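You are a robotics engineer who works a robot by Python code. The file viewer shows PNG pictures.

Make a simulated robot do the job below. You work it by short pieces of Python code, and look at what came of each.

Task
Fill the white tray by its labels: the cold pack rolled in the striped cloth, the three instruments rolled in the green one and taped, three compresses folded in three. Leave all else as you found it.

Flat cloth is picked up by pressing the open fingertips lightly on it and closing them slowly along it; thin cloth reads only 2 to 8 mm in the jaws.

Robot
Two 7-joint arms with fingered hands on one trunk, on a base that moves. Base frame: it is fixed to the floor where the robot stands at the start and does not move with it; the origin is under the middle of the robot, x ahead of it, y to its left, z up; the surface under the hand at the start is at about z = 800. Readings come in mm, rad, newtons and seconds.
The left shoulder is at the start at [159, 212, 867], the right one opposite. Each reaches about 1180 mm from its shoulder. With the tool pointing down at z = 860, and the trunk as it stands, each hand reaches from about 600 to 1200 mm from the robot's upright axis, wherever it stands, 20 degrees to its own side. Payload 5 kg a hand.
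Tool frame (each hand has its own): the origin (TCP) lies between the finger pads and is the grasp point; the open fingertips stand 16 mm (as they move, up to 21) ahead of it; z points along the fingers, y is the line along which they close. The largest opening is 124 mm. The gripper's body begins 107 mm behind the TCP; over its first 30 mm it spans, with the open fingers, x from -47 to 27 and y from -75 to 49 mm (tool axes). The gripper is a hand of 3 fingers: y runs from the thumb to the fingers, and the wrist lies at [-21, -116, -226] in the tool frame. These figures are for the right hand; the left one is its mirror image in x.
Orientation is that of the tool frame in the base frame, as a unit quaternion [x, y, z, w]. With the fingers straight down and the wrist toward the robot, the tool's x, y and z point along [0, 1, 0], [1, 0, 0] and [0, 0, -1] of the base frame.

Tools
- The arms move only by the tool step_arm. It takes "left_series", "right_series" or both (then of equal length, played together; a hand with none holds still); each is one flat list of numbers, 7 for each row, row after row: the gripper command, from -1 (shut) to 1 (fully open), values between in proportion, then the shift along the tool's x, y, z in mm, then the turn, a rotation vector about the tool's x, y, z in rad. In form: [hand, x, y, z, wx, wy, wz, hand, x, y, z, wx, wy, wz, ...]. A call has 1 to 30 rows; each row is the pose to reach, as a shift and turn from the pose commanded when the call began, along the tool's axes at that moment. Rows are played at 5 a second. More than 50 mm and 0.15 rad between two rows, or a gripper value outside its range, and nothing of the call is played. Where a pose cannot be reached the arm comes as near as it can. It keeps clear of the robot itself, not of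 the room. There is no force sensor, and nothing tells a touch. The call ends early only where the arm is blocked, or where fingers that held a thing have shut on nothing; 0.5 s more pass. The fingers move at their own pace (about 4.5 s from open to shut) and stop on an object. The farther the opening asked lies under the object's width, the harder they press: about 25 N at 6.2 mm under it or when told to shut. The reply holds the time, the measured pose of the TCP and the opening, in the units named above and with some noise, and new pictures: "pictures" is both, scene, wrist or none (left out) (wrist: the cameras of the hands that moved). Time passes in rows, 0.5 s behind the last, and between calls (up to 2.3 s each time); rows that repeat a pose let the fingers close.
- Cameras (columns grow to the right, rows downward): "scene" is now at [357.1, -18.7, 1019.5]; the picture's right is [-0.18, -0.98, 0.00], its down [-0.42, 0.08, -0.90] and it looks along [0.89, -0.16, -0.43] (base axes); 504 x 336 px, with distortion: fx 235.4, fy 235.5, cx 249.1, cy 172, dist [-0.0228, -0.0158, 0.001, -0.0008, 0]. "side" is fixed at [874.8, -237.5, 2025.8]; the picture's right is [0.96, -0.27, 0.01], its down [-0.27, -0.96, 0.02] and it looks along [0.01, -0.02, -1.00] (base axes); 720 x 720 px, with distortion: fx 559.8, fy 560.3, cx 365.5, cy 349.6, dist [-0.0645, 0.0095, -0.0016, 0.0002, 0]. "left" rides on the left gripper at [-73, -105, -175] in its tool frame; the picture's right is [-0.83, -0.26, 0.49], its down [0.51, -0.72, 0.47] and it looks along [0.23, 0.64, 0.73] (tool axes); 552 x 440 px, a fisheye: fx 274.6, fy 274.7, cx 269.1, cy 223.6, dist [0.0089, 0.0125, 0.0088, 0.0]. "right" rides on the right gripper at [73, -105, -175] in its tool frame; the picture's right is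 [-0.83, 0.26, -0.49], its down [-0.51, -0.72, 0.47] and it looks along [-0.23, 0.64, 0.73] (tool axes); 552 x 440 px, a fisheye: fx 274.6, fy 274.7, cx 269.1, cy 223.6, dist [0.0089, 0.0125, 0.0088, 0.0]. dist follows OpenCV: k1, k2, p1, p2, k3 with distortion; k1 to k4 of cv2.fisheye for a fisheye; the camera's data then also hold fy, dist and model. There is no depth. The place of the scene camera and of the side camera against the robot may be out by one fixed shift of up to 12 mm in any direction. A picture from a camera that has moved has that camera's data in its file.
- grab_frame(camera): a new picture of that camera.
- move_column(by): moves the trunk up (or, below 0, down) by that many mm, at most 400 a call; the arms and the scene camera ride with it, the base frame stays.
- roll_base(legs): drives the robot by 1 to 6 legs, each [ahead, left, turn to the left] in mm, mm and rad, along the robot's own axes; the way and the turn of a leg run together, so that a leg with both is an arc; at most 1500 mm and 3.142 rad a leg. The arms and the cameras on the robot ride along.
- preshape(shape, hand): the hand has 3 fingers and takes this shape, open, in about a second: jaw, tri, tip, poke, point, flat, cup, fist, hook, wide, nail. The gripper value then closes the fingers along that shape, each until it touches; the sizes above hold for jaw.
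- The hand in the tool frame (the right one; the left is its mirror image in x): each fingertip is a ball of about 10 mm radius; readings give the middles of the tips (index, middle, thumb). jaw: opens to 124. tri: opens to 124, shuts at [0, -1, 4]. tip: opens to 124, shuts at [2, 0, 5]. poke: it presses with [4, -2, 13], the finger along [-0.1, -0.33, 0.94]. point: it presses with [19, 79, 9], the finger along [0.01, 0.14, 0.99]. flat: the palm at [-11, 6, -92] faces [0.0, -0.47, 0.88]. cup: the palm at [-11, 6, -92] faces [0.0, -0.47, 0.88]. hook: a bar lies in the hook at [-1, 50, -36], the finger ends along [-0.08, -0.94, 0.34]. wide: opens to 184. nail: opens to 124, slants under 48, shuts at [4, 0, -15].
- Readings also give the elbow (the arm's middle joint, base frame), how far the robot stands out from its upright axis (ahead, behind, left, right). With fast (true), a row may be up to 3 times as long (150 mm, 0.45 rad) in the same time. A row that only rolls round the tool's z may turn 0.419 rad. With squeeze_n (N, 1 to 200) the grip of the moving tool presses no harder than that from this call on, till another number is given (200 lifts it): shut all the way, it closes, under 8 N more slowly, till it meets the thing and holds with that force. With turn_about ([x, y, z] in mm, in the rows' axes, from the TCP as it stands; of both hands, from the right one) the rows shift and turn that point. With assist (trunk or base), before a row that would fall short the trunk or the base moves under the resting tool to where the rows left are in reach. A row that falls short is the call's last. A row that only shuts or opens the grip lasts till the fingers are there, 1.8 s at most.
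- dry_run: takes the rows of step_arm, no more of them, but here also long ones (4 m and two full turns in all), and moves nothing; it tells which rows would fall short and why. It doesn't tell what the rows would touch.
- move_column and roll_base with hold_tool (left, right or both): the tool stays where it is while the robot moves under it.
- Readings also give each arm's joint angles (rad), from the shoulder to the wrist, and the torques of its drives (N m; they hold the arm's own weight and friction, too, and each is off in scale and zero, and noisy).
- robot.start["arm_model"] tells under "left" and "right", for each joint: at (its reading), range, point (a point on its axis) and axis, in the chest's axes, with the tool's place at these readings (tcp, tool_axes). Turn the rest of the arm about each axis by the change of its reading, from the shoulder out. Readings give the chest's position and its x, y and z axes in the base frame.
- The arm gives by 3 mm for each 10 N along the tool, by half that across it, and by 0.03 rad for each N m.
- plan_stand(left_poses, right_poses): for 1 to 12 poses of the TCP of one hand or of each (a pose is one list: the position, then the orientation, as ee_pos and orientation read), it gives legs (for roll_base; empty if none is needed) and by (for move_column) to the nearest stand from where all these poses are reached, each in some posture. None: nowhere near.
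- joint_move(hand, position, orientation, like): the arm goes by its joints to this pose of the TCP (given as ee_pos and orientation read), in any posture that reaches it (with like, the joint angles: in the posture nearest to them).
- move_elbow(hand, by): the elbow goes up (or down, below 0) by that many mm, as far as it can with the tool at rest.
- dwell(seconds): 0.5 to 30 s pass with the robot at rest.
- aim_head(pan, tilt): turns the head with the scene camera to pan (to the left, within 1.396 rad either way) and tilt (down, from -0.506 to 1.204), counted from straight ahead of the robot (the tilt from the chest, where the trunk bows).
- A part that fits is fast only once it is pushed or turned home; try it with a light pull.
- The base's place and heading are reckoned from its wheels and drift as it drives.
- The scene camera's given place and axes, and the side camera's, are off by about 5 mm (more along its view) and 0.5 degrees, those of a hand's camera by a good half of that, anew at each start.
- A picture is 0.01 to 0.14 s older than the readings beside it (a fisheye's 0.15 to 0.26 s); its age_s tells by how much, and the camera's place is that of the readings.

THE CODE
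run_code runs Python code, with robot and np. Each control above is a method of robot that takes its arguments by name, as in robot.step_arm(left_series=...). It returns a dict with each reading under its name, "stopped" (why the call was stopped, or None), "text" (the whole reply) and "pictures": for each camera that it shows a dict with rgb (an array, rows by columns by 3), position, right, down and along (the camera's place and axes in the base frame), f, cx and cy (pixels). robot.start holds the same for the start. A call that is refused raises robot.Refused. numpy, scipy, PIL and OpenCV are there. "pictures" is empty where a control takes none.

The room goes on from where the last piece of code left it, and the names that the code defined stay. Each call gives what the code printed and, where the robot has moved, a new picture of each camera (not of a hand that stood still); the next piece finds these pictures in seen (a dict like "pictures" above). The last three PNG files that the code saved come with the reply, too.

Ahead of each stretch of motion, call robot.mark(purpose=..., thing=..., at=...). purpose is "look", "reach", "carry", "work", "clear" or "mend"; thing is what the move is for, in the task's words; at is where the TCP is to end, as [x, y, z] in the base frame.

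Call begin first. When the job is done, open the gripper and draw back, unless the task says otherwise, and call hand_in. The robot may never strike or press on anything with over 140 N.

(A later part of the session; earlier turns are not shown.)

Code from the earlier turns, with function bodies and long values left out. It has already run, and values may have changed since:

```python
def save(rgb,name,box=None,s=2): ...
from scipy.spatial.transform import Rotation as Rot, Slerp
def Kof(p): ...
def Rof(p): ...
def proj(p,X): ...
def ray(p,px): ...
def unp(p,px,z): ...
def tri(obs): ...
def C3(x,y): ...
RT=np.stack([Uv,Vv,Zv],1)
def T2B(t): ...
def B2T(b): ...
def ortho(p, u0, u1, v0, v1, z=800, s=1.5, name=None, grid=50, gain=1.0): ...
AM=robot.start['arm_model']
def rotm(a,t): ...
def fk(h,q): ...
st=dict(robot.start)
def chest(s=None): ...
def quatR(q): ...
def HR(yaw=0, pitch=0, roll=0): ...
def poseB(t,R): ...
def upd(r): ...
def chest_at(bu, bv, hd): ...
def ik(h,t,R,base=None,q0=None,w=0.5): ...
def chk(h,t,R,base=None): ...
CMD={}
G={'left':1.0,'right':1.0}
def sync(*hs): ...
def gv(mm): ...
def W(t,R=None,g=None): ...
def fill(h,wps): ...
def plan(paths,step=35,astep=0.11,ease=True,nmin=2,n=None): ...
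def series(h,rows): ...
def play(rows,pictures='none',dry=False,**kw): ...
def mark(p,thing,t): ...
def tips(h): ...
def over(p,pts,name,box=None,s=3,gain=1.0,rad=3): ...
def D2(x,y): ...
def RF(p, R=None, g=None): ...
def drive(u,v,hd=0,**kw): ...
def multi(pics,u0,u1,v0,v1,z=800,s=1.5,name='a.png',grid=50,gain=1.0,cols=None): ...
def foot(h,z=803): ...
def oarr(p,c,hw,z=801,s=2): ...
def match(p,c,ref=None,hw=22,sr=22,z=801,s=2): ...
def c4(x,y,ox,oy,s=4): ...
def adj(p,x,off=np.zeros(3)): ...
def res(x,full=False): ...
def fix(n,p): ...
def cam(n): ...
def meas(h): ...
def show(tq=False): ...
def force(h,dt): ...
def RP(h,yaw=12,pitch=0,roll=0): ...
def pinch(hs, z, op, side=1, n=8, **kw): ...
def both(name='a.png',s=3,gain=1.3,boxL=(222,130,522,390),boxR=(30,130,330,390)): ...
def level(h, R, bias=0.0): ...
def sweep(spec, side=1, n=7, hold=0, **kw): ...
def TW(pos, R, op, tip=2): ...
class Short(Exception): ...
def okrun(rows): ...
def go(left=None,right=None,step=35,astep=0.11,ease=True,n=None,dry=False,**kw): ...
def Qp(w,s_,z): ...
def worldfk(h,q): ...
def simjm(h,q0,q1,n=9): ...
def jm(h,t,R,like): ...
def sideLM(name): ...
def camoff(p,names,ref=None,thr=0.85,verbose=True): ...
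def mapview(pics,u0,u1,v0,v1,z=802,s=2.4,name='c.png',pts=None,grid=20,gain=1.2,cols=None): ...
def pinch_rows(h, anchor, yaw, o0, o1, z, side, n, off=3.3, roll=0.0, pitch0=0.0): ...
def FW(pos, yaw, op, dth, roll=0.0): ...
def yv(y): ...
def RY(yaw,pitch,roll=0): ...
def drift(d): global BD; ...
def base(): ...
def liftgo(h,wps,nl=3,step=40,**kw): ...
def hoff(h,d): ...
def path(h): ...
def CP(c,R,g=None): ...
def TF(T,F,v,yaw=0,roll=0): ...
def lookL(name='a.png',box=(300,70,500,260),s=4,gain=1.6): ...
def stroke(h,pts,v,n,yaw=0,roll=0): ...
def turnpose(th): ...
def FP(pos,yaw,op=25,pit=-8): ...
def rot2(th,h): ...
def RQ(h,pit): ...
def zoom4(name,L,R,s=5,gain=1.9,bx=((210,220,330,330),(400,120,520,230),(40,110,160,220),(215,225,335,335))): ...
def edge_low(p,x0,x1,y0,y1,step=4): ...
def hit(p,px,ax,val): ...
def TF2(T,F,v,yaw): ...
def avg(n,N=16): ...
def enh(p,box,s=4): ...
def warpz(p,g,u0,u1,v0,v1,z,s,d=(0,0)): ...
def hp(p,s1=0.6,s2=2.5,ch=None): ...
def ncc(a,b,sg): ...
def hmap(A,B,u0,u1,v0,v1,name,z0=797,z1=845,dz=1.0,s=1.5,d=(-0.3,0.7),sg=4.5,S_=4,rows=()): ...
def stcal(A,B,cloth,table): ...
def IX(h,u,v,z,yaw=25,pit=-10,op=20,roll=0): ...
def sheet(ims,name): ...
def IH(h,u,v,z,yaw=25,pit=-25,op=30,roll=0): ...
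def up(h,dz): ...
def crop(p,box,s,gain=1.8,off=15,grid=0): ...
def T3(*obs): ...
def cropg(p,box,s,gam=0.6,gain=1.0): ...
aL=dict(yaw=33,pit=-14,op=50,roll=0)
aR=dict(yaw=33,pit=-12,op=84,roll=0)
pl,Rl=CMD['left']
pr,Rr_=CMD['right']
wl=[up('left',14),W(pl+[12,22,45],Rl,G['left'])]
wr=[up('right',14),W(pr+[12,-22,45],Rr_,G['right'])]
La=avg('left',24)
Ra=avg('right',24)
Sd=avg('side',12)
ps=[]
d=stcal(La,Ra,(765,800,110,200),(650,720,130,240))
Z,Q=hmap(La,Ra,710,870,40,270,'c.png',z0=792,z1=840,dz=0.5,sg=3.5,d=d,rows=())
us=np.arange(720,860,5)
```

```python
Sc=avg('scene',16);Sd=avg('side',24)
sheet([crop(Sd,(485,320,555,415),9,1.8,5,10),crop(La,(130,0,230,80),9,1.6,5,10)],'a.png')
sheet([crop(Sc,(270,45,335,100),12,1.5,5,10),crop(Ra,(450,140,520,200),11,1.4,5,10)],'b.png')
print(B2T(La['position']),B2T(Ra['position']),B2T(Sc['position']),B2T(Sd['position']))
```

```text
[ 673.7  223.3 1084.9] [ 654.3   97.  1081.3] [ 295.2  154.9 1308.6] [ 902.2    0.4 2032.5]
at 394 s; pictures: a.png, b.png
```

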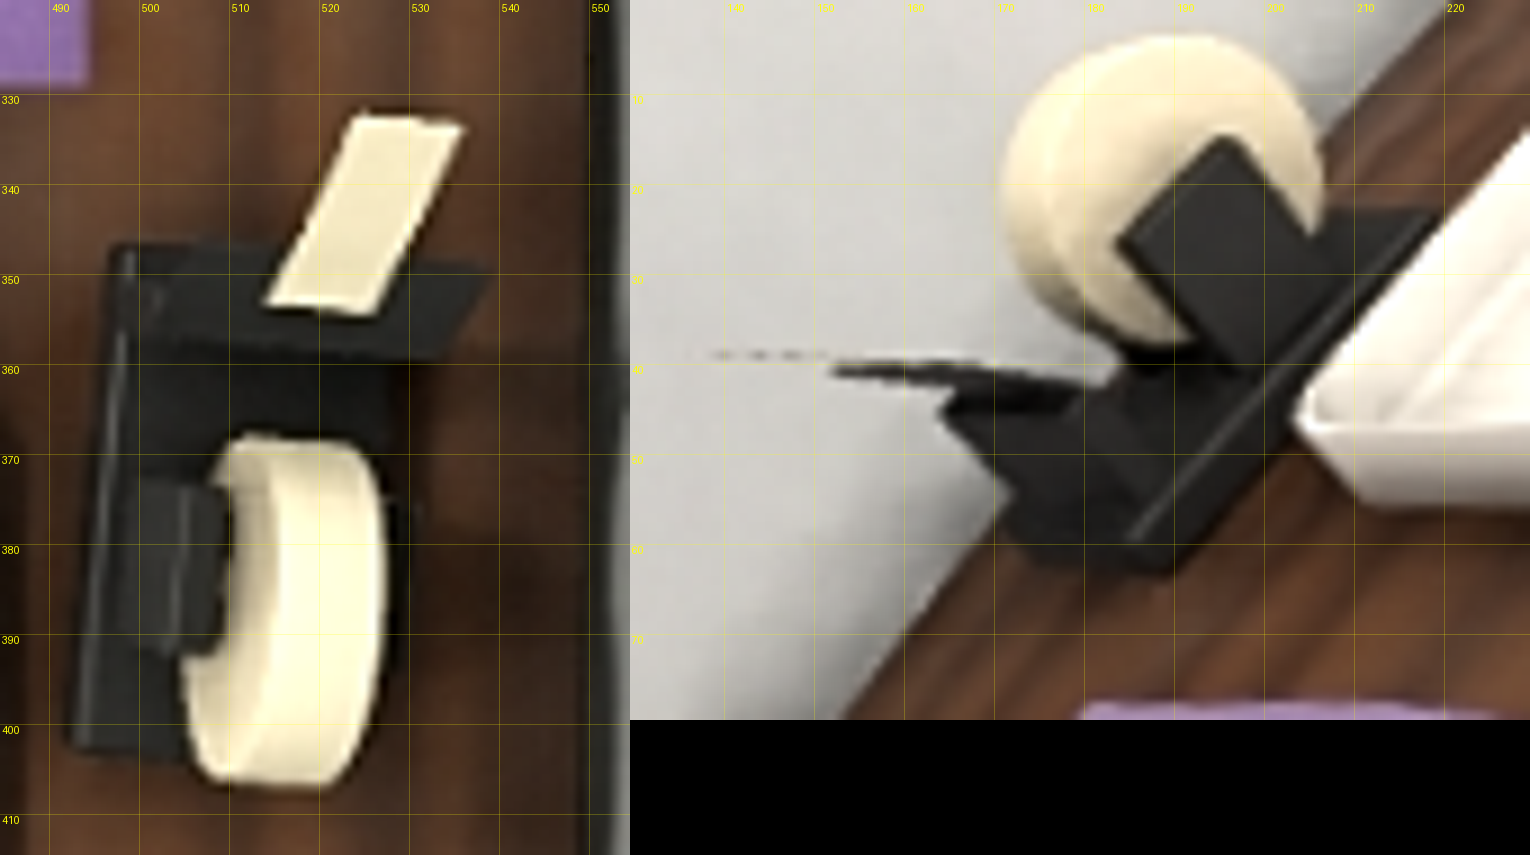

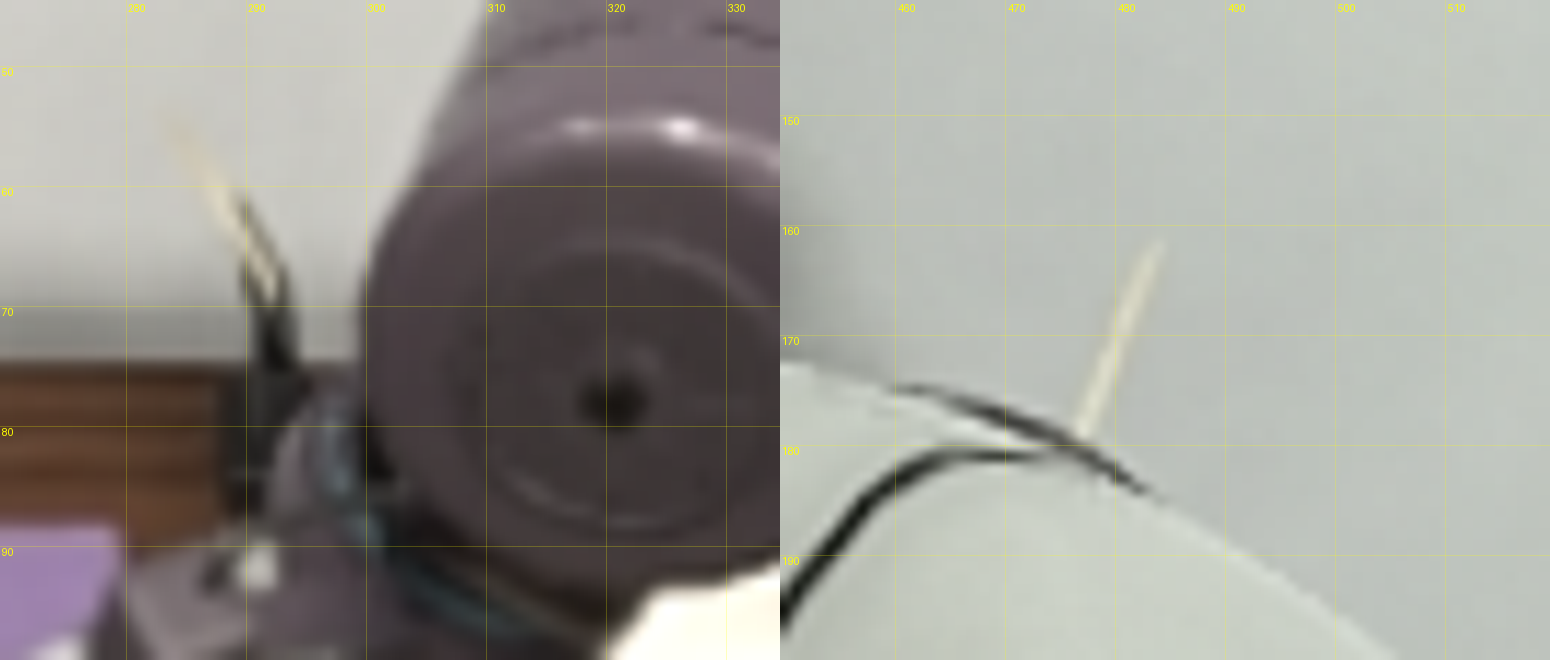

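```python
def onplane(p,px,P0,n):
    D=RT.T@ray(p,px)[0];c=B2T(p['position']);return c+D*((P0-c)@n)/(D@n)
n=np.cross(RT.T@ray(La,(139,38.9))[0],RT.T@ray(La,(175,40.2))[0]);n/=np.linalg.norm(n);P0=B2T(La['position']);print(n)
cs=[onplane(Sd,px,P0,n) for px in((523.8,332.2),(536.2,333.6),(513.7,353.3),(526,354.8))]
print(np.round(cs,1),np.linalg.norm(cs[0]-cs[1]),np.linalg.norm(cs[0]-cs[2]))
print('plate',np.round([onplane(Sd,px,P0,n) for px in((506,346.5),(538.5,349),(533,359.5),(500,357))],1))
print(T3((Sd,(536.2,333.6)),(La,(138,38.9)),(Ra,(484,161)),(Sc,(283.5,53.5))))
print(T3((Sd,(536.2,333.6)),(Ra,(484,161))),T3((Sd,(536.2,333.6)),(La,(138,38.9))))
print('base',[hit(Sd,px,2,820).round(1).tolist() for px in((496.5,346.5),(492.5,402.5))],'roll',[hit(Sd,px,2,860).round(1).tolist() for px in((518,368),(515,407))])
print(proj(La,T2B(np.array(cs))),proj(Ra,T2B(np.array(cs))),proj(Sc,T2B(np.array(cs))))
```

```text
[ 0.1  0.8 -0.6]
[[1235.7    7.5  922.7]
 [1260.7    4.7  923.5]
 [1230.3  -36.3  870.3]
 [1256.3  -39.4  870.8]] 25.14988929449855 68.5360651026059
plate [[1210.2  -21.7  884.1]
 [1277.   -26.9  888.9]
 [1274.3  -49.7  861.6]
 [1204.9  -44.4  856.5]]
(array([1259.9,    3.5,  923. ]), [[-0.5, 0.6], [-1.6, -0.4], [-1.3, 1.8], [-0.4, -0.5]])
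(array([1259.5,    5.2,  927.6]), [[0.0, -0.2], [0.1, 0.2]]) (array([1261.2,    3.1,  919.7]), [[-0.4, 0.8], [-0.7, 0.5]])
base [[1206.4, -22.9, 820.0], [1198.4, -145.4, 820.0]] roll [[1242.7, -67.7, 860.0], [1236.9, -150.5, 860.0]]
[[140.2  38.9]
 [135.7  38.9]
 [170.1  39.9]
 [164.8  39.7]] [[479.8 164. ]
 [482.6 162.1]
 [467.8 193.7]
 [471.1 190.9]] [[282.7  55.6]
 [282.7  52.8]
 [292.3  69.3]
 [292.2  66.4]]
at 394 s; pictures: none, as the robot has not moved
```

```python
top=(cs[0]+cs[1])/2;bot=(cs[2]+cs[3])/2
dS=(top-bot)/np.linalg.norm(top-bot);wS=cs[1]-cs[0]+cs[3]-cs[2];wS-=dS*(wS@dS);wS/=np.linalg.norm(wS);nS=np.cross(dS,wS)
print(top,bot,dS.round(3).tolist(),wS.round(3).tolist(),nS.round(3).tolist())
if nS[2]>0:nS=-nS
def Rtape(sk):
    z=-dS*np.cos(np.radians(sk))+wS*np.sin(np.radians(sk));y=-nS;return np.array([np.cross(y,z),y,z]).T
for sk in (0,15,30):
    Rt=Rtape(sk)
    for b in ((150,164,0),(200,164,0),(250,164,0),(200,60,0),(250,60,0)):
        chk('left',(top-12*dS).round(0),Rt,b)
    print()
for b in ((150,164,0),(200,164,0),(250,164,0),(200,60,0),(250,60,0)):
    chk('left',[795,205,850],HR(-18,50),b)
for b in ((150,164,0),(200,164,0),(250,164,0),(200,60,0),(250,60,0)):
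    chk('right',[830,170,835],HR(75,0),b)
```

```text
[1248.2    6.1  923.1] [1243.3  -37.8  870.5] [0.071, 0.64, 0.765] [0.992, -0.126, 0.013] [0.105, 0.758, -0.644]
left [1247.   -2.  914.] (150, 164, 0) err 67 22 [1.91, -0.11, -0.75, 0.16, 2.05, -1.08, -1.73] elb [ 700.6  303.1 1099.7]
left [1247.   -2.  914.] (200, 164, 0) err 45 16 [1.9, -0.11, -0.73, 0.16, 2.03, -1.19, -1.71] elb [ 750.4  303.8 1097.8]
left [1247.   -2.  914.] (250, 164, 0) err 26 9 [1.89, -0.11, -0.69, 0.16, 2.0, -1.31, -1.69] elb [ 799.8  303.1 1095.1]
left [1247.   -2.  914.] (200, 60, 0) err 41 15 [1.9, -0.0, -0.69, 0.16, 2.0, -1.32, -1.73] elb [ 755.7  250.9 1098.5]
left [1247.   -2.  914.] (250, 60, 0) err 21 8 [1.89, -0.0, -0.65, 0.16, 1.96, -1.44, -1.71] elb [ 805.2  251.3 1095.1]

left [1247.   -2.  914.] (150, 164, 0) err 46 15 [1.97, -0.09, -1.83, 0.16, 0.1, 0.96, 1.17] elb [ 699.2  300.2 1094.2]
left [1247.   -2.  914.] (200, 164, 0) err 24 8 [1.88, -0.12, -0.64, 0.16, 1.98, -1.13, -1.86] elb [ 749.1  302.1 1092. ]
left [1247.   -2.  914.] (250, 164, 0) err 3 1 [1.87, -0.11, -0.62, 0.17, 1.96, -1.24, -1.84] elb [ 798.6  303.8 1087.9]
left [1247.   -2.  914.] (200, 60, 0) err 19 7 [1.97, 0.02, -1.84, 0.16, 0.09, 1.21, 1.18] elb [ 754.7  251.3 1092.4]
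left [1247.   -2.  914.] (250, 60, 0) err 0 0 [1.82, 0.03, -0.6, 0.29, 1.95, -1.35, -1.8] elb [ 799.1  270.3 1063.2]

left [1247.   -2.  914.] (150, 164, 0) err 25 7 [1.95, -0.1, -1.82, 0.16, 0.19, 0.89, 0.97] elb [ 696.9  296.9 1084.7]
left [1247.   -2.  914.] (200, 164, 0) err 2 1 [1.94, -0.08, -1.78, 0.17, 0.13, 1.0, 1.0] elb [ 747.6  303.6 1082.7]
left [1247.   -2.  914.] (250, 164, 0) err 0 0 [2.0, 0.19, -1.81, 0.77, 0.21, 0.69, 0.91] elb [ 804.4  434.5 1109.2]
left [1247.   -2.  914.] (200, 60, 0) err 0 0 [1.96, 0.13, -1.79, 0.39, 0.14, 1.01, 0.97] elb [ 754.3  303.1 1092.5]
left [1247.   -2.  914.] (250, 60, 0) err 0 0 [2.01, 0.34, -1.81, 0.85, 0.19, 0.77, 0.9] elb [ 790.2  403.4 1113.3]

left [795, 205, 850] (150, 164, 0) err 0 0 [1.37, 0.9, -1.48, 2.32, -0.66, -1.1, 1.61] elb [470.  731.3 954.8]
left [795, 205, 850] (200, 164, 0) err 0 0 [1.31, 0.92, -1.52, 2.41, -0.72, -1.17, 1.59] elb [502.1 738.  947.3]
left [795, 205, 850] (250, 164, 0) err 0 0 [1.24, 0.94, -1.54, 2.49, -0.8, -1.23, 1.56] elb [530.6 742.3 934.7]
left [795, 205, 850] (200, 60, 0) err 0 0 [1.35, 1.19, -1.55, 2.42, -0.81, -1.0, 1.81] elb [ 431.8  705.4 1029.3]
left [795, 205, 850] (250, 60, 0) err 3 1 [1.28, 1.23, -1.59, 2.49, -0.92, -1.05, 1.82] elb [ 459.2  712.9 1030.6]
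right [830, 170, 835] (150, 164, 0) err 0 0 [1.83, 0.72, -1.45, 1.87, 1.47, -0.93, -0.21] elb [ 603.5 -333.6 1070.1]
right [830, 170, 835] (200, 164, 0) err 0 0 [1.84, 0.77, -1.48, 2.0, 1.4, -0.91, -0.1] elb [ 639.9 -351.8 1074.5]
right [830, 170, 835] (250, 164, 0) err 0 0 [1.83, 0.81, -1.51, 2.13, 1.32, -0.91, 0.01] elb [ 677.3 -366.4 1076.5]
right [830, 170, 835] (200, 60, 0) err 0 0 [1.86, 0.56, -1.51, 1.93, 1.29, -0.93, 0.07] elb [ 695.1 -372.3 1066.4]
right [830, 170, 835] (250, 60, 0) err 0 0 [1.85, 0.58, -1.53, 2.05, 1.21, -0.94, 0.19] elb [ 738.8 -382.9 1064.7]
at 394 s; pictures: none, as the robot has not moved
```

```python
print(np.array(AM['left']['range']).round(2).tolist())
def Rlay(sk,s,yaw=-17.7):
    t=rotm([0,0,1],np.radians(yaw))@np.array([np.cos(np.radians(s)),0,-np.sin(np.radians(s))]);n=rotm([0,0,1],np.radians(yaw))@np.array([-np.sin(np.radians(s)),0,-np.cos(np.radians(s))])
    w=np.cross(t,n);z=t*np.cos(np.radians(sk))+w*np.sin(np.radians(sk));y=-n;return np.array([np.cross(y,z),y,z]).T
q0=np.array([2.0,0.2,-1.8,0.7,0.2,0.7,0.9]);q1=np.array([1.3,0.9,-1.5,2.4,-0.7,-1.15,1.6])
for sk in (10,20,30):
    for b in ((200,164,0),(240,164,0),(280,164,0),(320,164,0),(160,164,0)):
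        qa,ea,aa,_=ik('left',top-14*dS,Rtape(sk),b,q0=q0);qb,eb,ab,_=ik('left',np.array([795,205,850.]),Rlay(sk,40),b,q0=q1)
        print(sk,b,'%.0f %.0f'%(ea,aa),qa.round(2).tolist(),'| %.0f %.0f'%(eb,ab),qb.round(2).tolist())
print(st['left_joint angles'])
```

```text
[[-1.15, 2.97], [-0.4, 2.57], [-2.57, 2.57], [0.03, 2.51], [-2.86, 2.86], [-2.01, 2.01], [-3.0, 3.0]]
10 (200, 164, 0) 31 11 [1.96, -0.09, -1.76, 0.16, -0.01, 1.1, 1.25] | 0 0 [1.11, 0.8, -1.32, 2.41, -0.76, -1.29, 1.31]
10 (240, 164, 0) 15 5 [1.95, -0.08, -1.69, 0.16, -0.09, 1.19, 1.28] | 0 0 [1.02, 0.81, -1.31, 2.47, -0.83, -1.32, 1.27]
10 (280, 164, 0) 0 0 [1.95, -0.03, -1.64, 0.27, -0.15, 1.22, 1.3] | 8 2 [0.97, 0.8, -1.38, 2.49, -0.97, -1.36, 1.29]
10 (320, 164, 0) 0 0 [1.97, 0.19, -1.68, 0.75, -0.13, 0.96, 1.32] | 17 5 [0.88, 0.79, -1.43, 2.49, -1.15, -1.39, 1.3]
10 (160, 164, 0) 48 16 [1.97, -0.09, -1.83, 0.16, 0.08, 1.01, 1.23] | 0 0 [1.19, 0.8, -1.34, 2.34, -0.69, -1.26, 1.35]
20 (200, 164, 0) 17 6 [1.94, -0.09, -1.64, 0.16, -0.08, 1.05, 1.15] | 0 0 [0.95, 0.67, -1.19, 2.38, -0.86, -1.37, 1.08]
20 (240, 164, 0) 0 0 [1.94, -0.06, -1.63, 0.21, -0.11, 1.12, 1.17] | 0 0 [0.85, 0.66, -1.18, 2.44, -0.94, -1.38, 1.03]
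20 (280, 164, 0) 0 0 [1.96, 0.18, -1.66, 0.73, -0.09, 0.84, 1.18] | 0 0 [0.75, 0.65, -1.18, 2.49, -1.03, -1.38, 1.0]
20 (320, 164, 0) 0 0 [1.97, 0.29, -1.68, 0.98, -0.08, 0.7, 1.18] | 9 3 [0.72, 0.65, -1.28, 2.49, -1.19, -1.43, 1.03]
20 (160, 164, 0) 34 11 [1.95, -0.09, -1.69, 0.16, -0.03, 0.96, 1.12] | 0 0 [1.05, 0.67, -1.21, 2.32, -0.79, -1.36, 1.12]
30 (200, 164, 0) 2 1 [1.93, -0.08, -1.61, 0.17, -0.05, 1.0, 1.01] | 0 0 [0.81, 0.52, -1.08, 2.33, -1.01, -1.4, 0.87]
30 (240, 164, 0) 0 0 [1.93, 0.16, -1.63, 0.7, -0.03, 0.73, 1.02] | 0 0 [0.72, 0.51, -1.08, 2.39, -1.09, -1.39, 0.84]
30 (280, 164, 0) 0 0 [1.94, 0.28, -1.64, 0.95, -0.02, 0.59, 1.0] | 0 0 [0.63, 0.51, -1.1, 2.44, -1.18, -1.39, 0.82]
30 (320, 164, 0) 0 0 [1.94, 0.36, -1.65, 1.14, 0.0, 0.48, 0.98] | 0 0 [0.54, 0.5, -1.13, 2.48, -1.28, -1.38, 0.81]
30 (160, 164, 0) 20 6 [1.93, -0.1, -1.67, 0.16, 0.02, 0.91, 0.99] | 0 0 [0.91, 0.53, -1.09, 2.27, -0.94, -1.4, 0.91]
[2.155, 0.761, -1.71, 1.894, 1.323, -1.115, 0.625]
at 394 s; pictures: none, as the robot has not moved
```

```python
Rt=Rtape(20);gp=top-13*dS;pre=gp-105*Rt[:,2]
print(Rt.round(2).tolist(),pre)
pl=pre-[205,0,0]
wl=[W([880,200,950],HR(-55,10),gv(44)),W(pl,Rt,gv(40))]
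wr=[W([730,20,935],HR(42,-8),gv(55)),W([650,-40,955],HR(55,-5),gv(30))]
go(left=wl,right=wr,dry=True)
mark('reach','tape',pre)
go(left=wl,right=wr,step=38)
r=drive(255,164,0);show();print(st['left_joint angles'],r['stopped'])
L=cam('left');R=cam('right');Sd=cam('side')
print(camoff(L,['p0','p1','p2','p3','t_cmp','t_cmp2','t_in','t_in2']),camoff(R,['p0','p1','p2','p3','t_cmp','t_cmp2','t_in','t_in2']))
over(L,cs,'a.png',s=2,gain=1.3)
```

```text
[[0.96, -0.11, 0.27], [0.1, -0.76, -0.64], [0.27, 0.64, -0.71]] [1218.7   65.5  988.2]
dry 15 every row is in reach
left [1214.7   70.8  990.5] cmd-err [0. 0. 0.] open 38.8 tips [[-7.8, 29.1, 5.4], [14.6, 29.9, 4.4], [-0.7, -31.3, 4.4]] 
right [852.4 -36.7 955.4] cmd-err [0. 0. 0.] open 30.0 tips [[8.9, 24.3, 4.1], [-15.9, 24.8, 4.8], [-0.3, -23.9, 3.0]] 
t 399.8 base [245.4 169.    0.3] stopped None
[1.765, 0.274, -0.976, 0.916, 2.236, -0.972, -1.539] None
[('p2', [-0.699999988079071, 3.0999999046325684])]
[('p0', [-3.200000047683716, -0.20000000298023224]), ('p1', [-1.2999999523162842, 1.2999999523162842])]
None [ 2.9  0.1 -0.4]
at 400 s; pictures: scene, right, left, side, a.png
```

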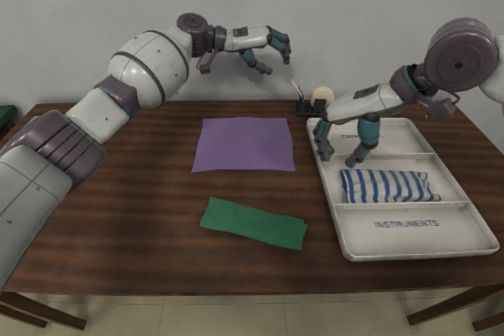

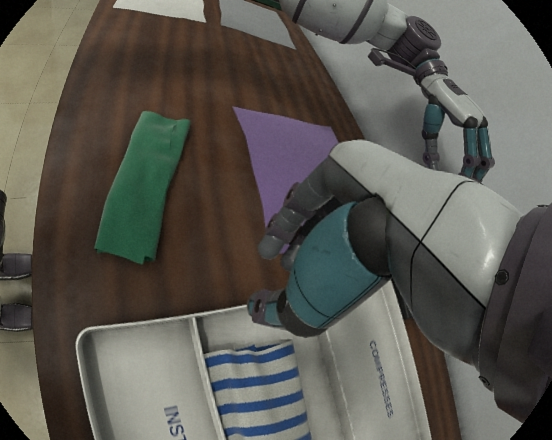

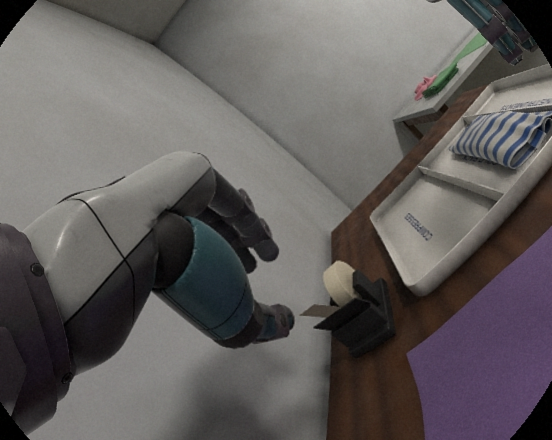

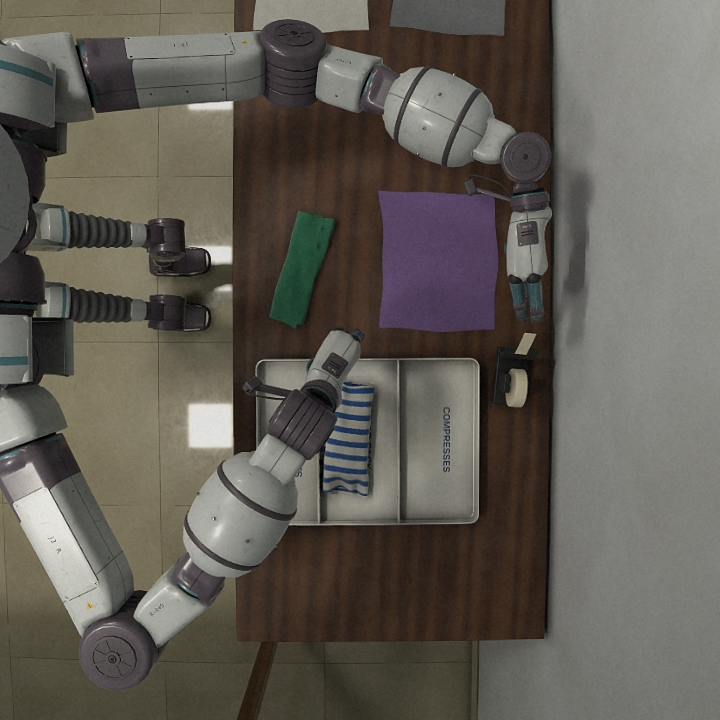

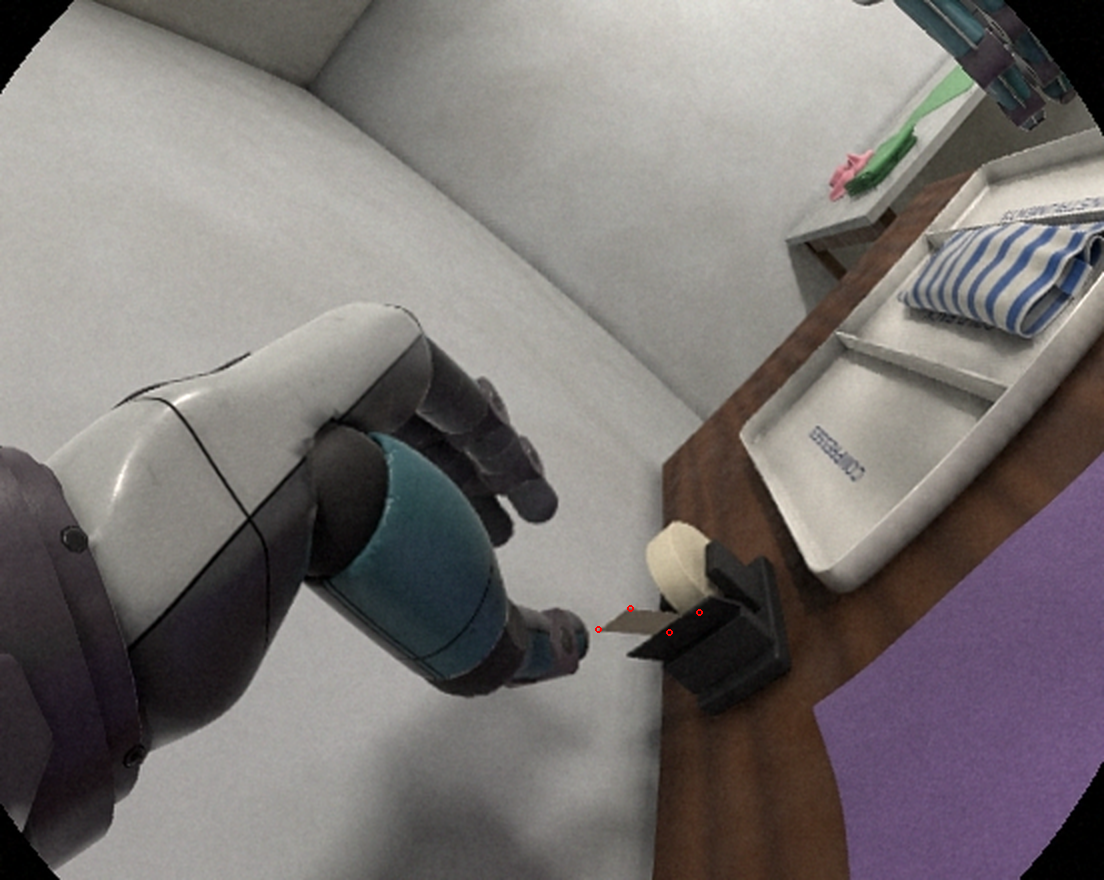

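```python
gp=top-14*dS
tcp=gp-Rt@np.array([3,-0.5,4.6])
mark('reach','tape',tcp)
go(left=[W(tcp-45*Rt[:,2],Rt,gv(34)),W(tcp,Rt,gv(28))],step=22)
show();print(tips('left'))
La=avg('left',6);Sd=avg('side',6)
over(dict(La,rgb=La['rgb']),cs+[gp],'a.png',box=(210,190,370,350),s=5,gain=1.8)
Rr=avg('right',16)
sheet([cropg(Rr,(85,95,200,275),5,0.8,1.9),crop(Sd,(485,280,565,415),6.6,1.8,5,0)],'b.png')
```

```text
left [1243.7   -0.8  914.3] cmd-err [ 0.6 -0.2 -0.8] open 26.2 tips [[-8.0, 24.0, 4.6], [15.3, 24.3, 5.1], [0.8, -24.0, 3.8]] 
right [853.2 -36.6 955.1] cmd-err [ 0.8  0.1 -0.3] open 30.0 tips [[8.9, 24.3, 4.1], [-15.9, 24.8, 4.8], [-0.3, -23.9, 3.0]] 
t 401.7 base [245.6 169.    0.3] stopped None
[[1234.7  -22.7  924.4]
 [1257.1  -20.9  930.6]
 [1248.1   14.9  896.3]]
at 402 s; pictures: scene, left, side, a.png, b.png
```

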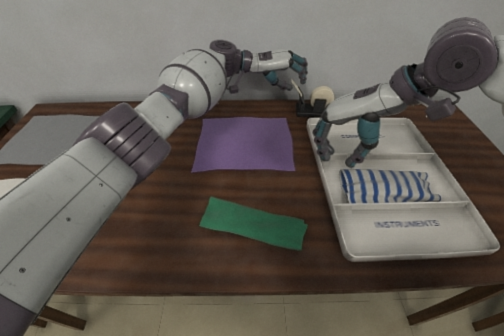

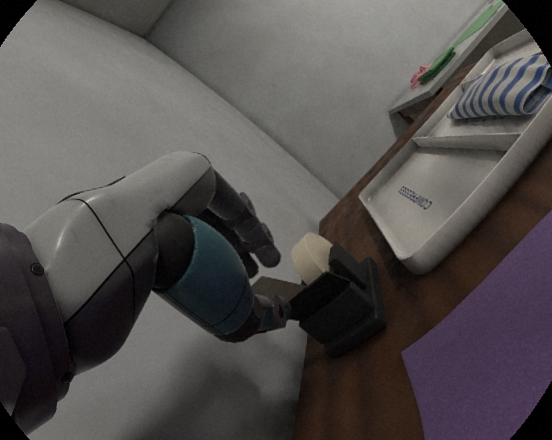

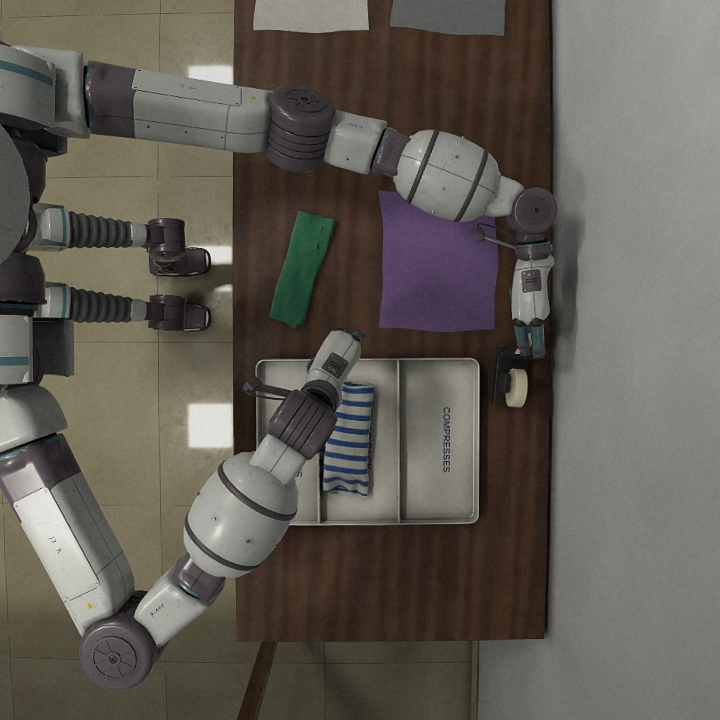

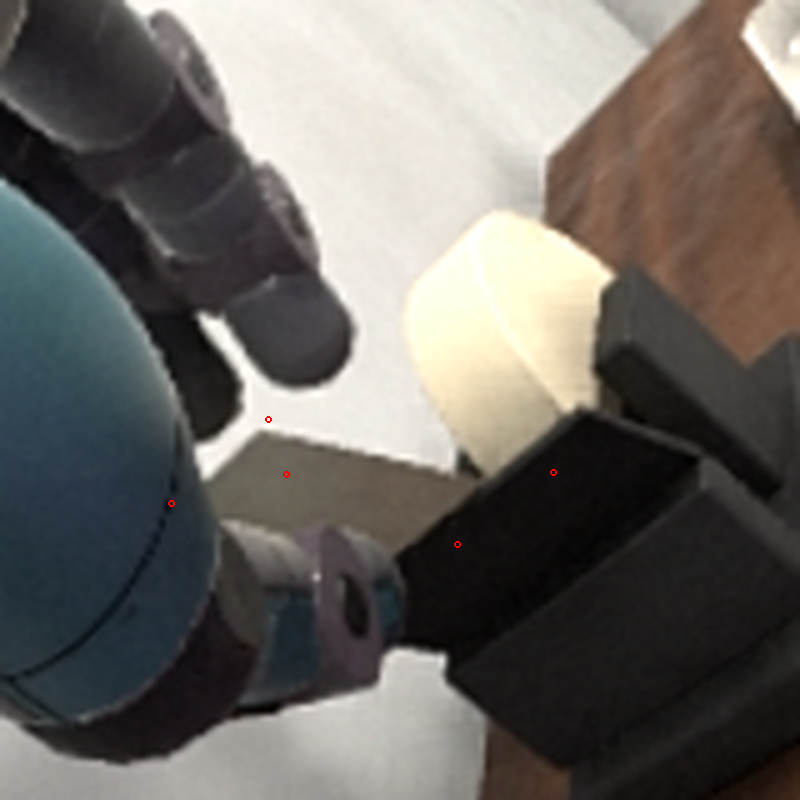

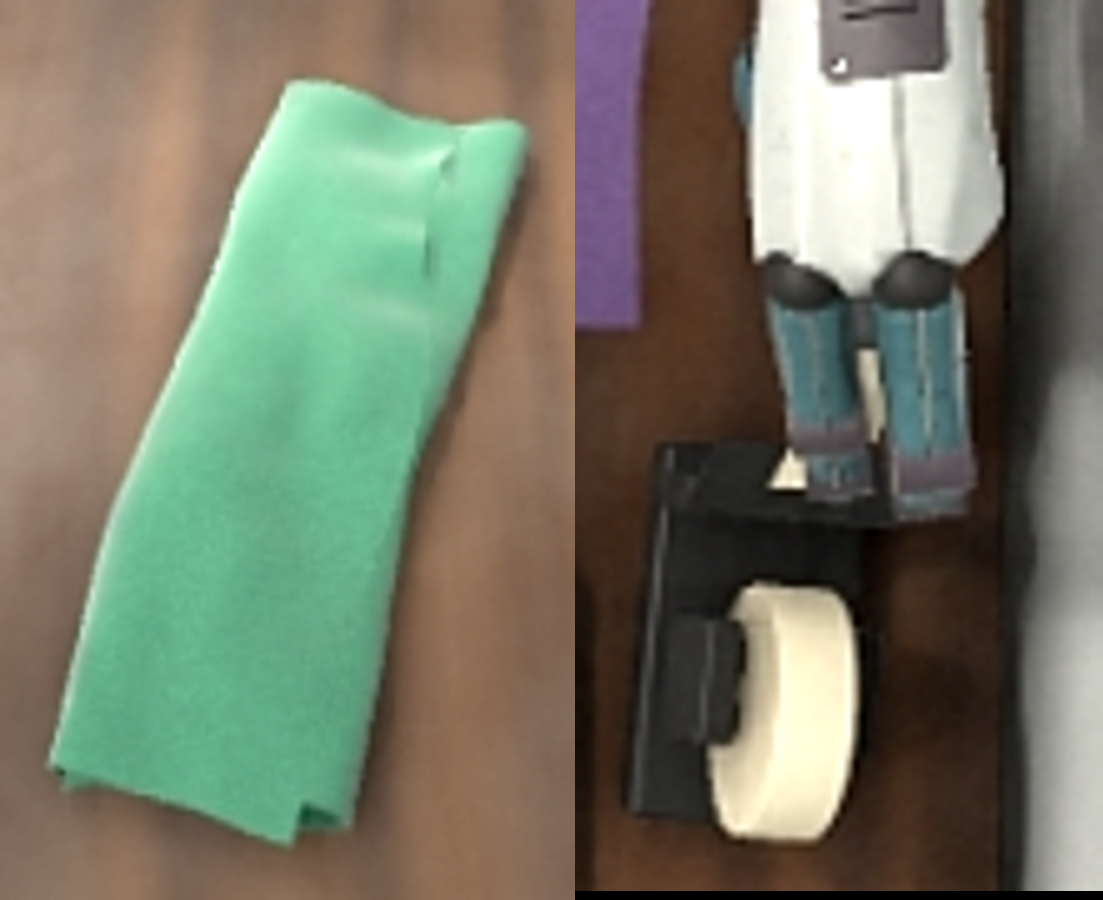

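```python
tcp=tcp+1.2*nS
mark('work','tape',tcp+[0,-35,60])
play({'left':[(tcp,Rt,gv(14)),(tcp,Rt,-1.0),(tcp,Rt,-1.0)]},squeeze_n=25)
show();print(tips('left'))
La=avg('left',4)
over(La,[],'a.png',box=(210,190,370,350),s=5,gain=1.8)
```

```text
left [1243.6    0.2  913.5] cmd-err [ 0.4 -0.1 -0.9] open 0.0 tips [[-8.7, 4.3, 4.5], [14.7, 2.4, 3.9], [0.3, -11.3, 5.3]] 
right [853.1 -36.7 955. ] cmd-err [ 0.7 -0.  -0.4] open 30.0 tips [[8.9, 24.3, 4.1], [-15.9, 24.8, 4.8], [-0.3, -23.9, 3.0]] 
t 403.4 base [245.6 169.    0.3] stopped None
[[1236.1   -6.8  910.7]
 [1258.5   -2.7  916.3]
 [1246.5    5.4  902.5]]
at 405 s; pictures: scene, left, side, a.png
```

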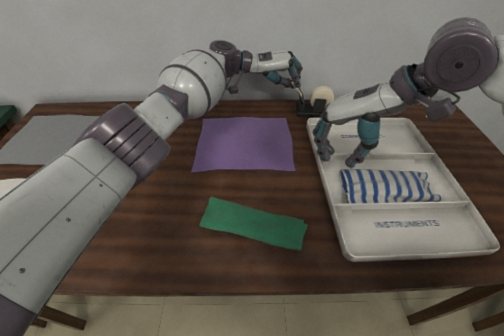

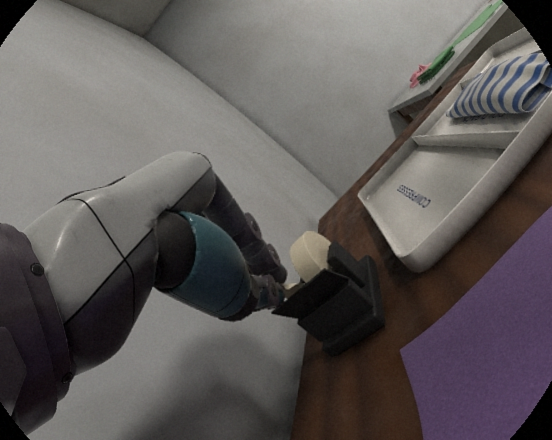

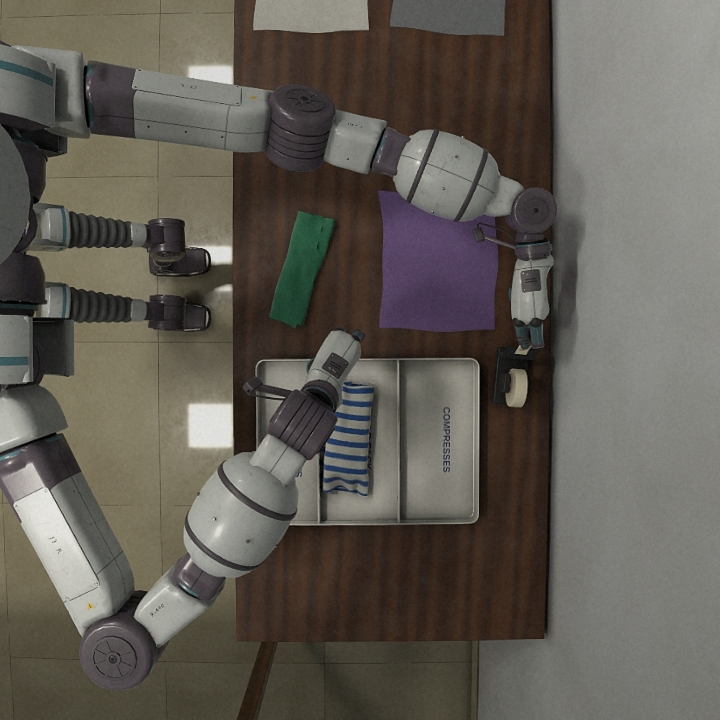

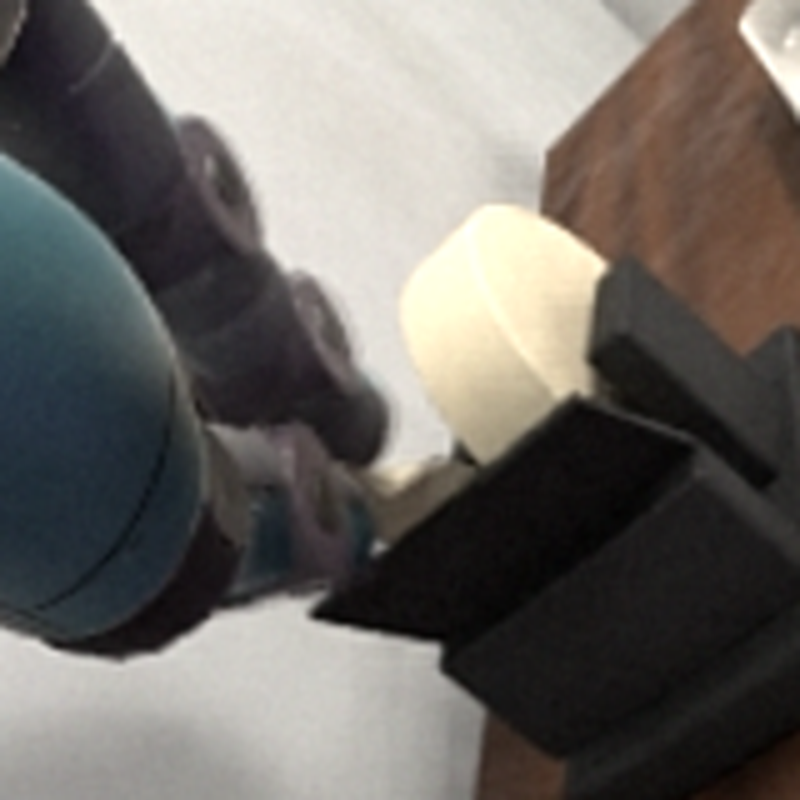

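```python
def about(c,ax,deg,p,R_): 
    M=rotm(ax,np.radians(deg));return c+M@(p-c),M@R_
sgn=1 if (rotm(wS,0.3)@dS)[2]>dS[2] else -1
c0=bot+15*dS
p1,R1=about(c0,wS,sgn*18,tcp,Rt);p2,R2=about(c0,wS,sgn*32,tcp,Rt)
print(p1,p2,R2[:,2])
ws=[W(p1+[0,0,3],R1,-1.0),W(p2+[0,-6,10],R2,-1.0),W(p2+[-3,-12,28],R2,-1.0),W(p2+[-8,-8,55],R2,-1.0)]
go(left=ws,step=9)
show();print(tips('left'))
La=avg('left',6);Sd=avg('side',6);Sc=avg('scene',6)
sheet([crop(La,(210,190,390,370),4,1.8,5),crop(Sd,(485,300,565,415),6,1.8,5,0),crop(Sc,(265,40,345,120),7,1.5,5)],'a.png')
```

```text
[1241.6  -10.9  921.5] [1240.3  -20.9  924.4] [ 0.3 -0.2 -0.9]
left [1233.4  -29.2  978.3] cmd-err [ 1.1 -0.2 -1.1] open 0.0 tips [[-8.0, 5.1, 6.3], [14.4, -1.4, 1.3], [0.8, -8.6, 4.2]] 
right [853.1 -36.8 955. ] cmd-err [ 0.7 -0.1 -0.4] open 30.0 tips [[8.9, 24.3, 4.1], [-15.9, 24.8, 4.8], [-0.3, -23.9, 3.0]] 
t 407.4 base [245.5 169.    0.3] stopped None
[[1227.4  -34.7  970.4]
 [1247.5  -29.1  982. ]
 [1236.7  -21.6  973.5]]
at 407 s; pictures: scene, left, side, a.png
```

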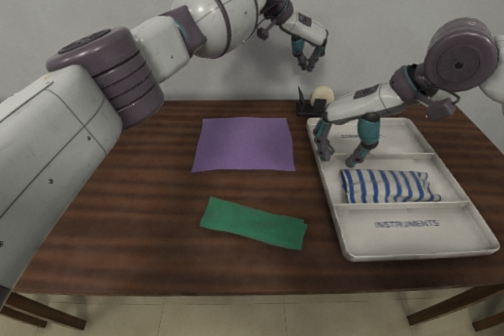

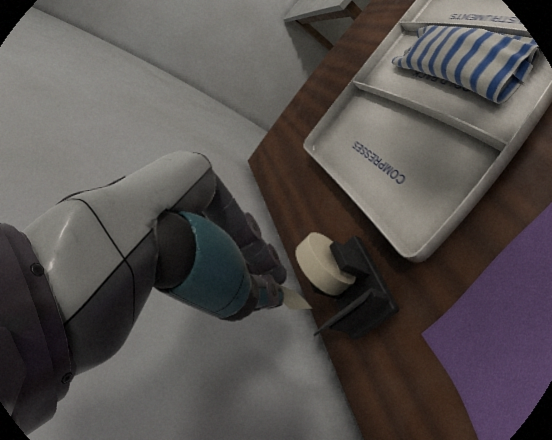

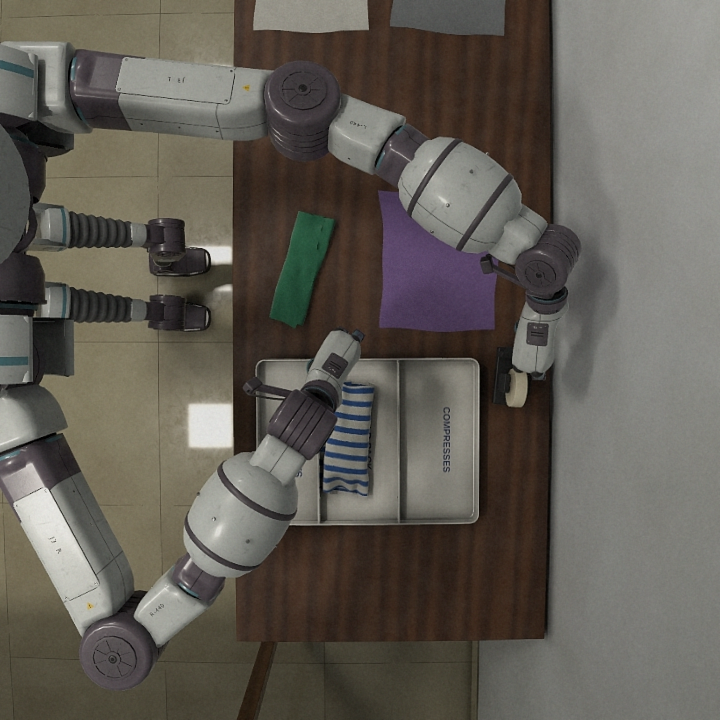

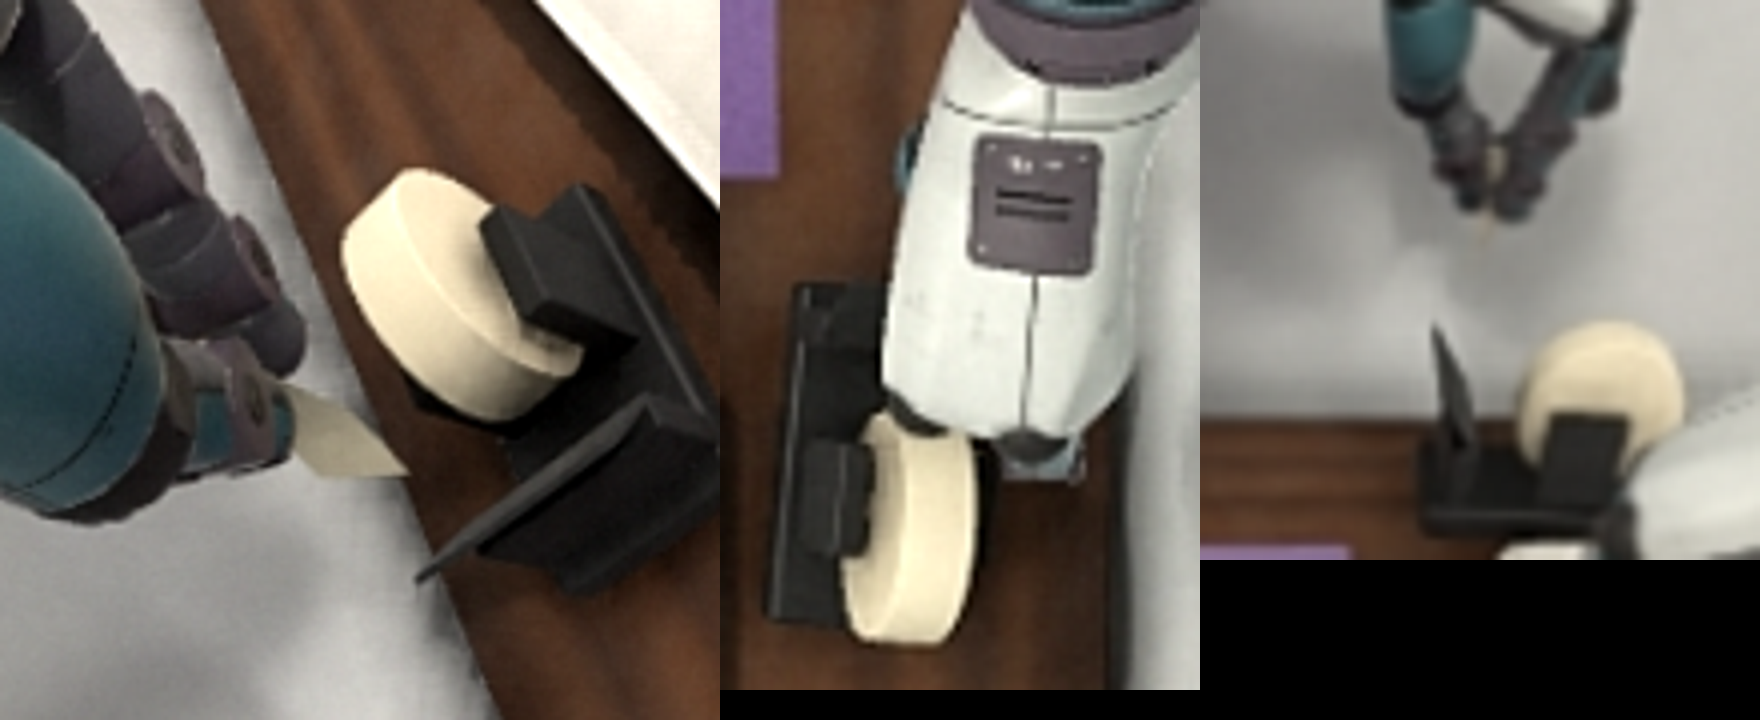

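```python
Rl=Rlay(20,40)
mid=Slerp([0,1],Rot.from_matrix([CMD['left'][1],Rl]))([0.35,0.75]).as_matrix()
wl=[W([1100,90,1000],mid[0],-1.0),W([900,200,975],mid[1],-1.0),W([790,222,905],Rl,-1.0)]
wr=[W([855,-30,953],HR(57,-5),gv(30)),W([858,10,940],HR(62,-5),gv(30)),W([860,75,905],HR(70,-8),gv(30))]
go(left=wl,right=wr,dry=True)
mark('carry','tape',wl[-1][0])
go(left=wl,right=wr,step=38)
show();print(tips('left'),st['left_joint angles'],B2T(st['left_elbow']))
La=avg('left',8);Ra=avg('right',8);Sd=avg('side',8);Sc=avg('scene',8)
sheet([crop(La,(220,200,400,380),4.5,1.8,5,20),crop(Ra,(100,40,340,280),3.4,1.8,5,20)],'a.png')
sheet([crop(Sd,(260,180,370,290),7,1.8,5,10),crop(Sc,(170,130,300,250),6.4,1.5,5,10)],'b.png')
```

```text
dry 17 left hand would fall short: row 14, 15, 16, 17 (row 14: joint 4 at its end (1 is at the shoulder); short by 28.0 mm and 0.087 rad; the last pose is in reach with the trunk moved by 50.0 mm; with assist the robot looks for a place from which the rows are in reach)
Traceback (most recent call last):
  File "code177", line 7, in <module>
    go(left=wl,right=wr,step=38)
    ~~^^^^^^^^^^^^^^^^^^^^^^^^^^
  File "code36", line 11, in go
    if not ok: raise Short(t)
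               ^^^^^^^^^^^^^^
Short: left hand would fall short: row 13, 14, 15, 16 (row 13: joint 4 at its end (1 is at the shoulder); short by 22.0 mm and 0.07 rad; the last pose is in reach with the trunk moved by 50.0 mm; with assist the robot looks for a place from which the rows are in reach)
at 407 s; pictures: scene, side
```

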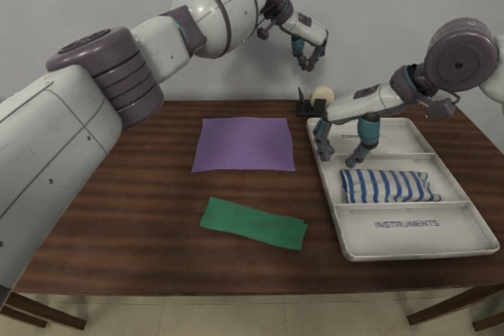

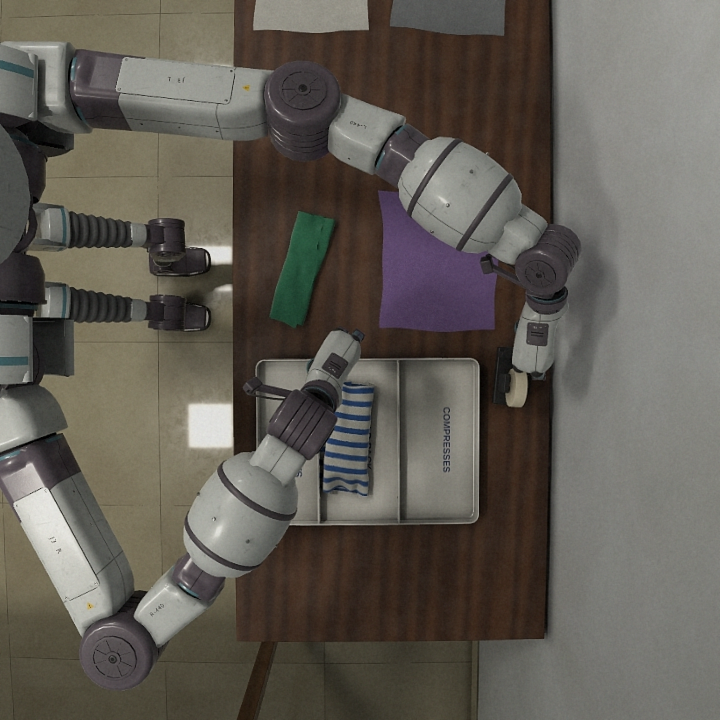

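```python
La=avg('left',20);Ra=avg('right',20);Sc=avg('scene',24)
sheet([crop(La,(255,260,325,325),11,2.0,5,10),crop(Sc,(285,45,330,90),16,1.5,5,5)],'a.png')
p,R_=meas('left')
print(proj(Ra,T2B(np.array([p,p+40*R_[:,2]]))),proj(Sc,T2B(np.array([p,p+40*R_[:,2]]))),proj(La,T2B(np.array([p,p+40*R_[:,2]]))))
sheet([crop(Ra,(380,40,552,220),5,1.5,5,10)],'b.png')
```

```text
[[465.9 229.2]
 [452.6 240.3]] [[305.2  65.1]
 [304.7  74.4]] [[267.  281.2]
 [288.9 294.3]]
at 407 s; pictures: a.png, b.png
```

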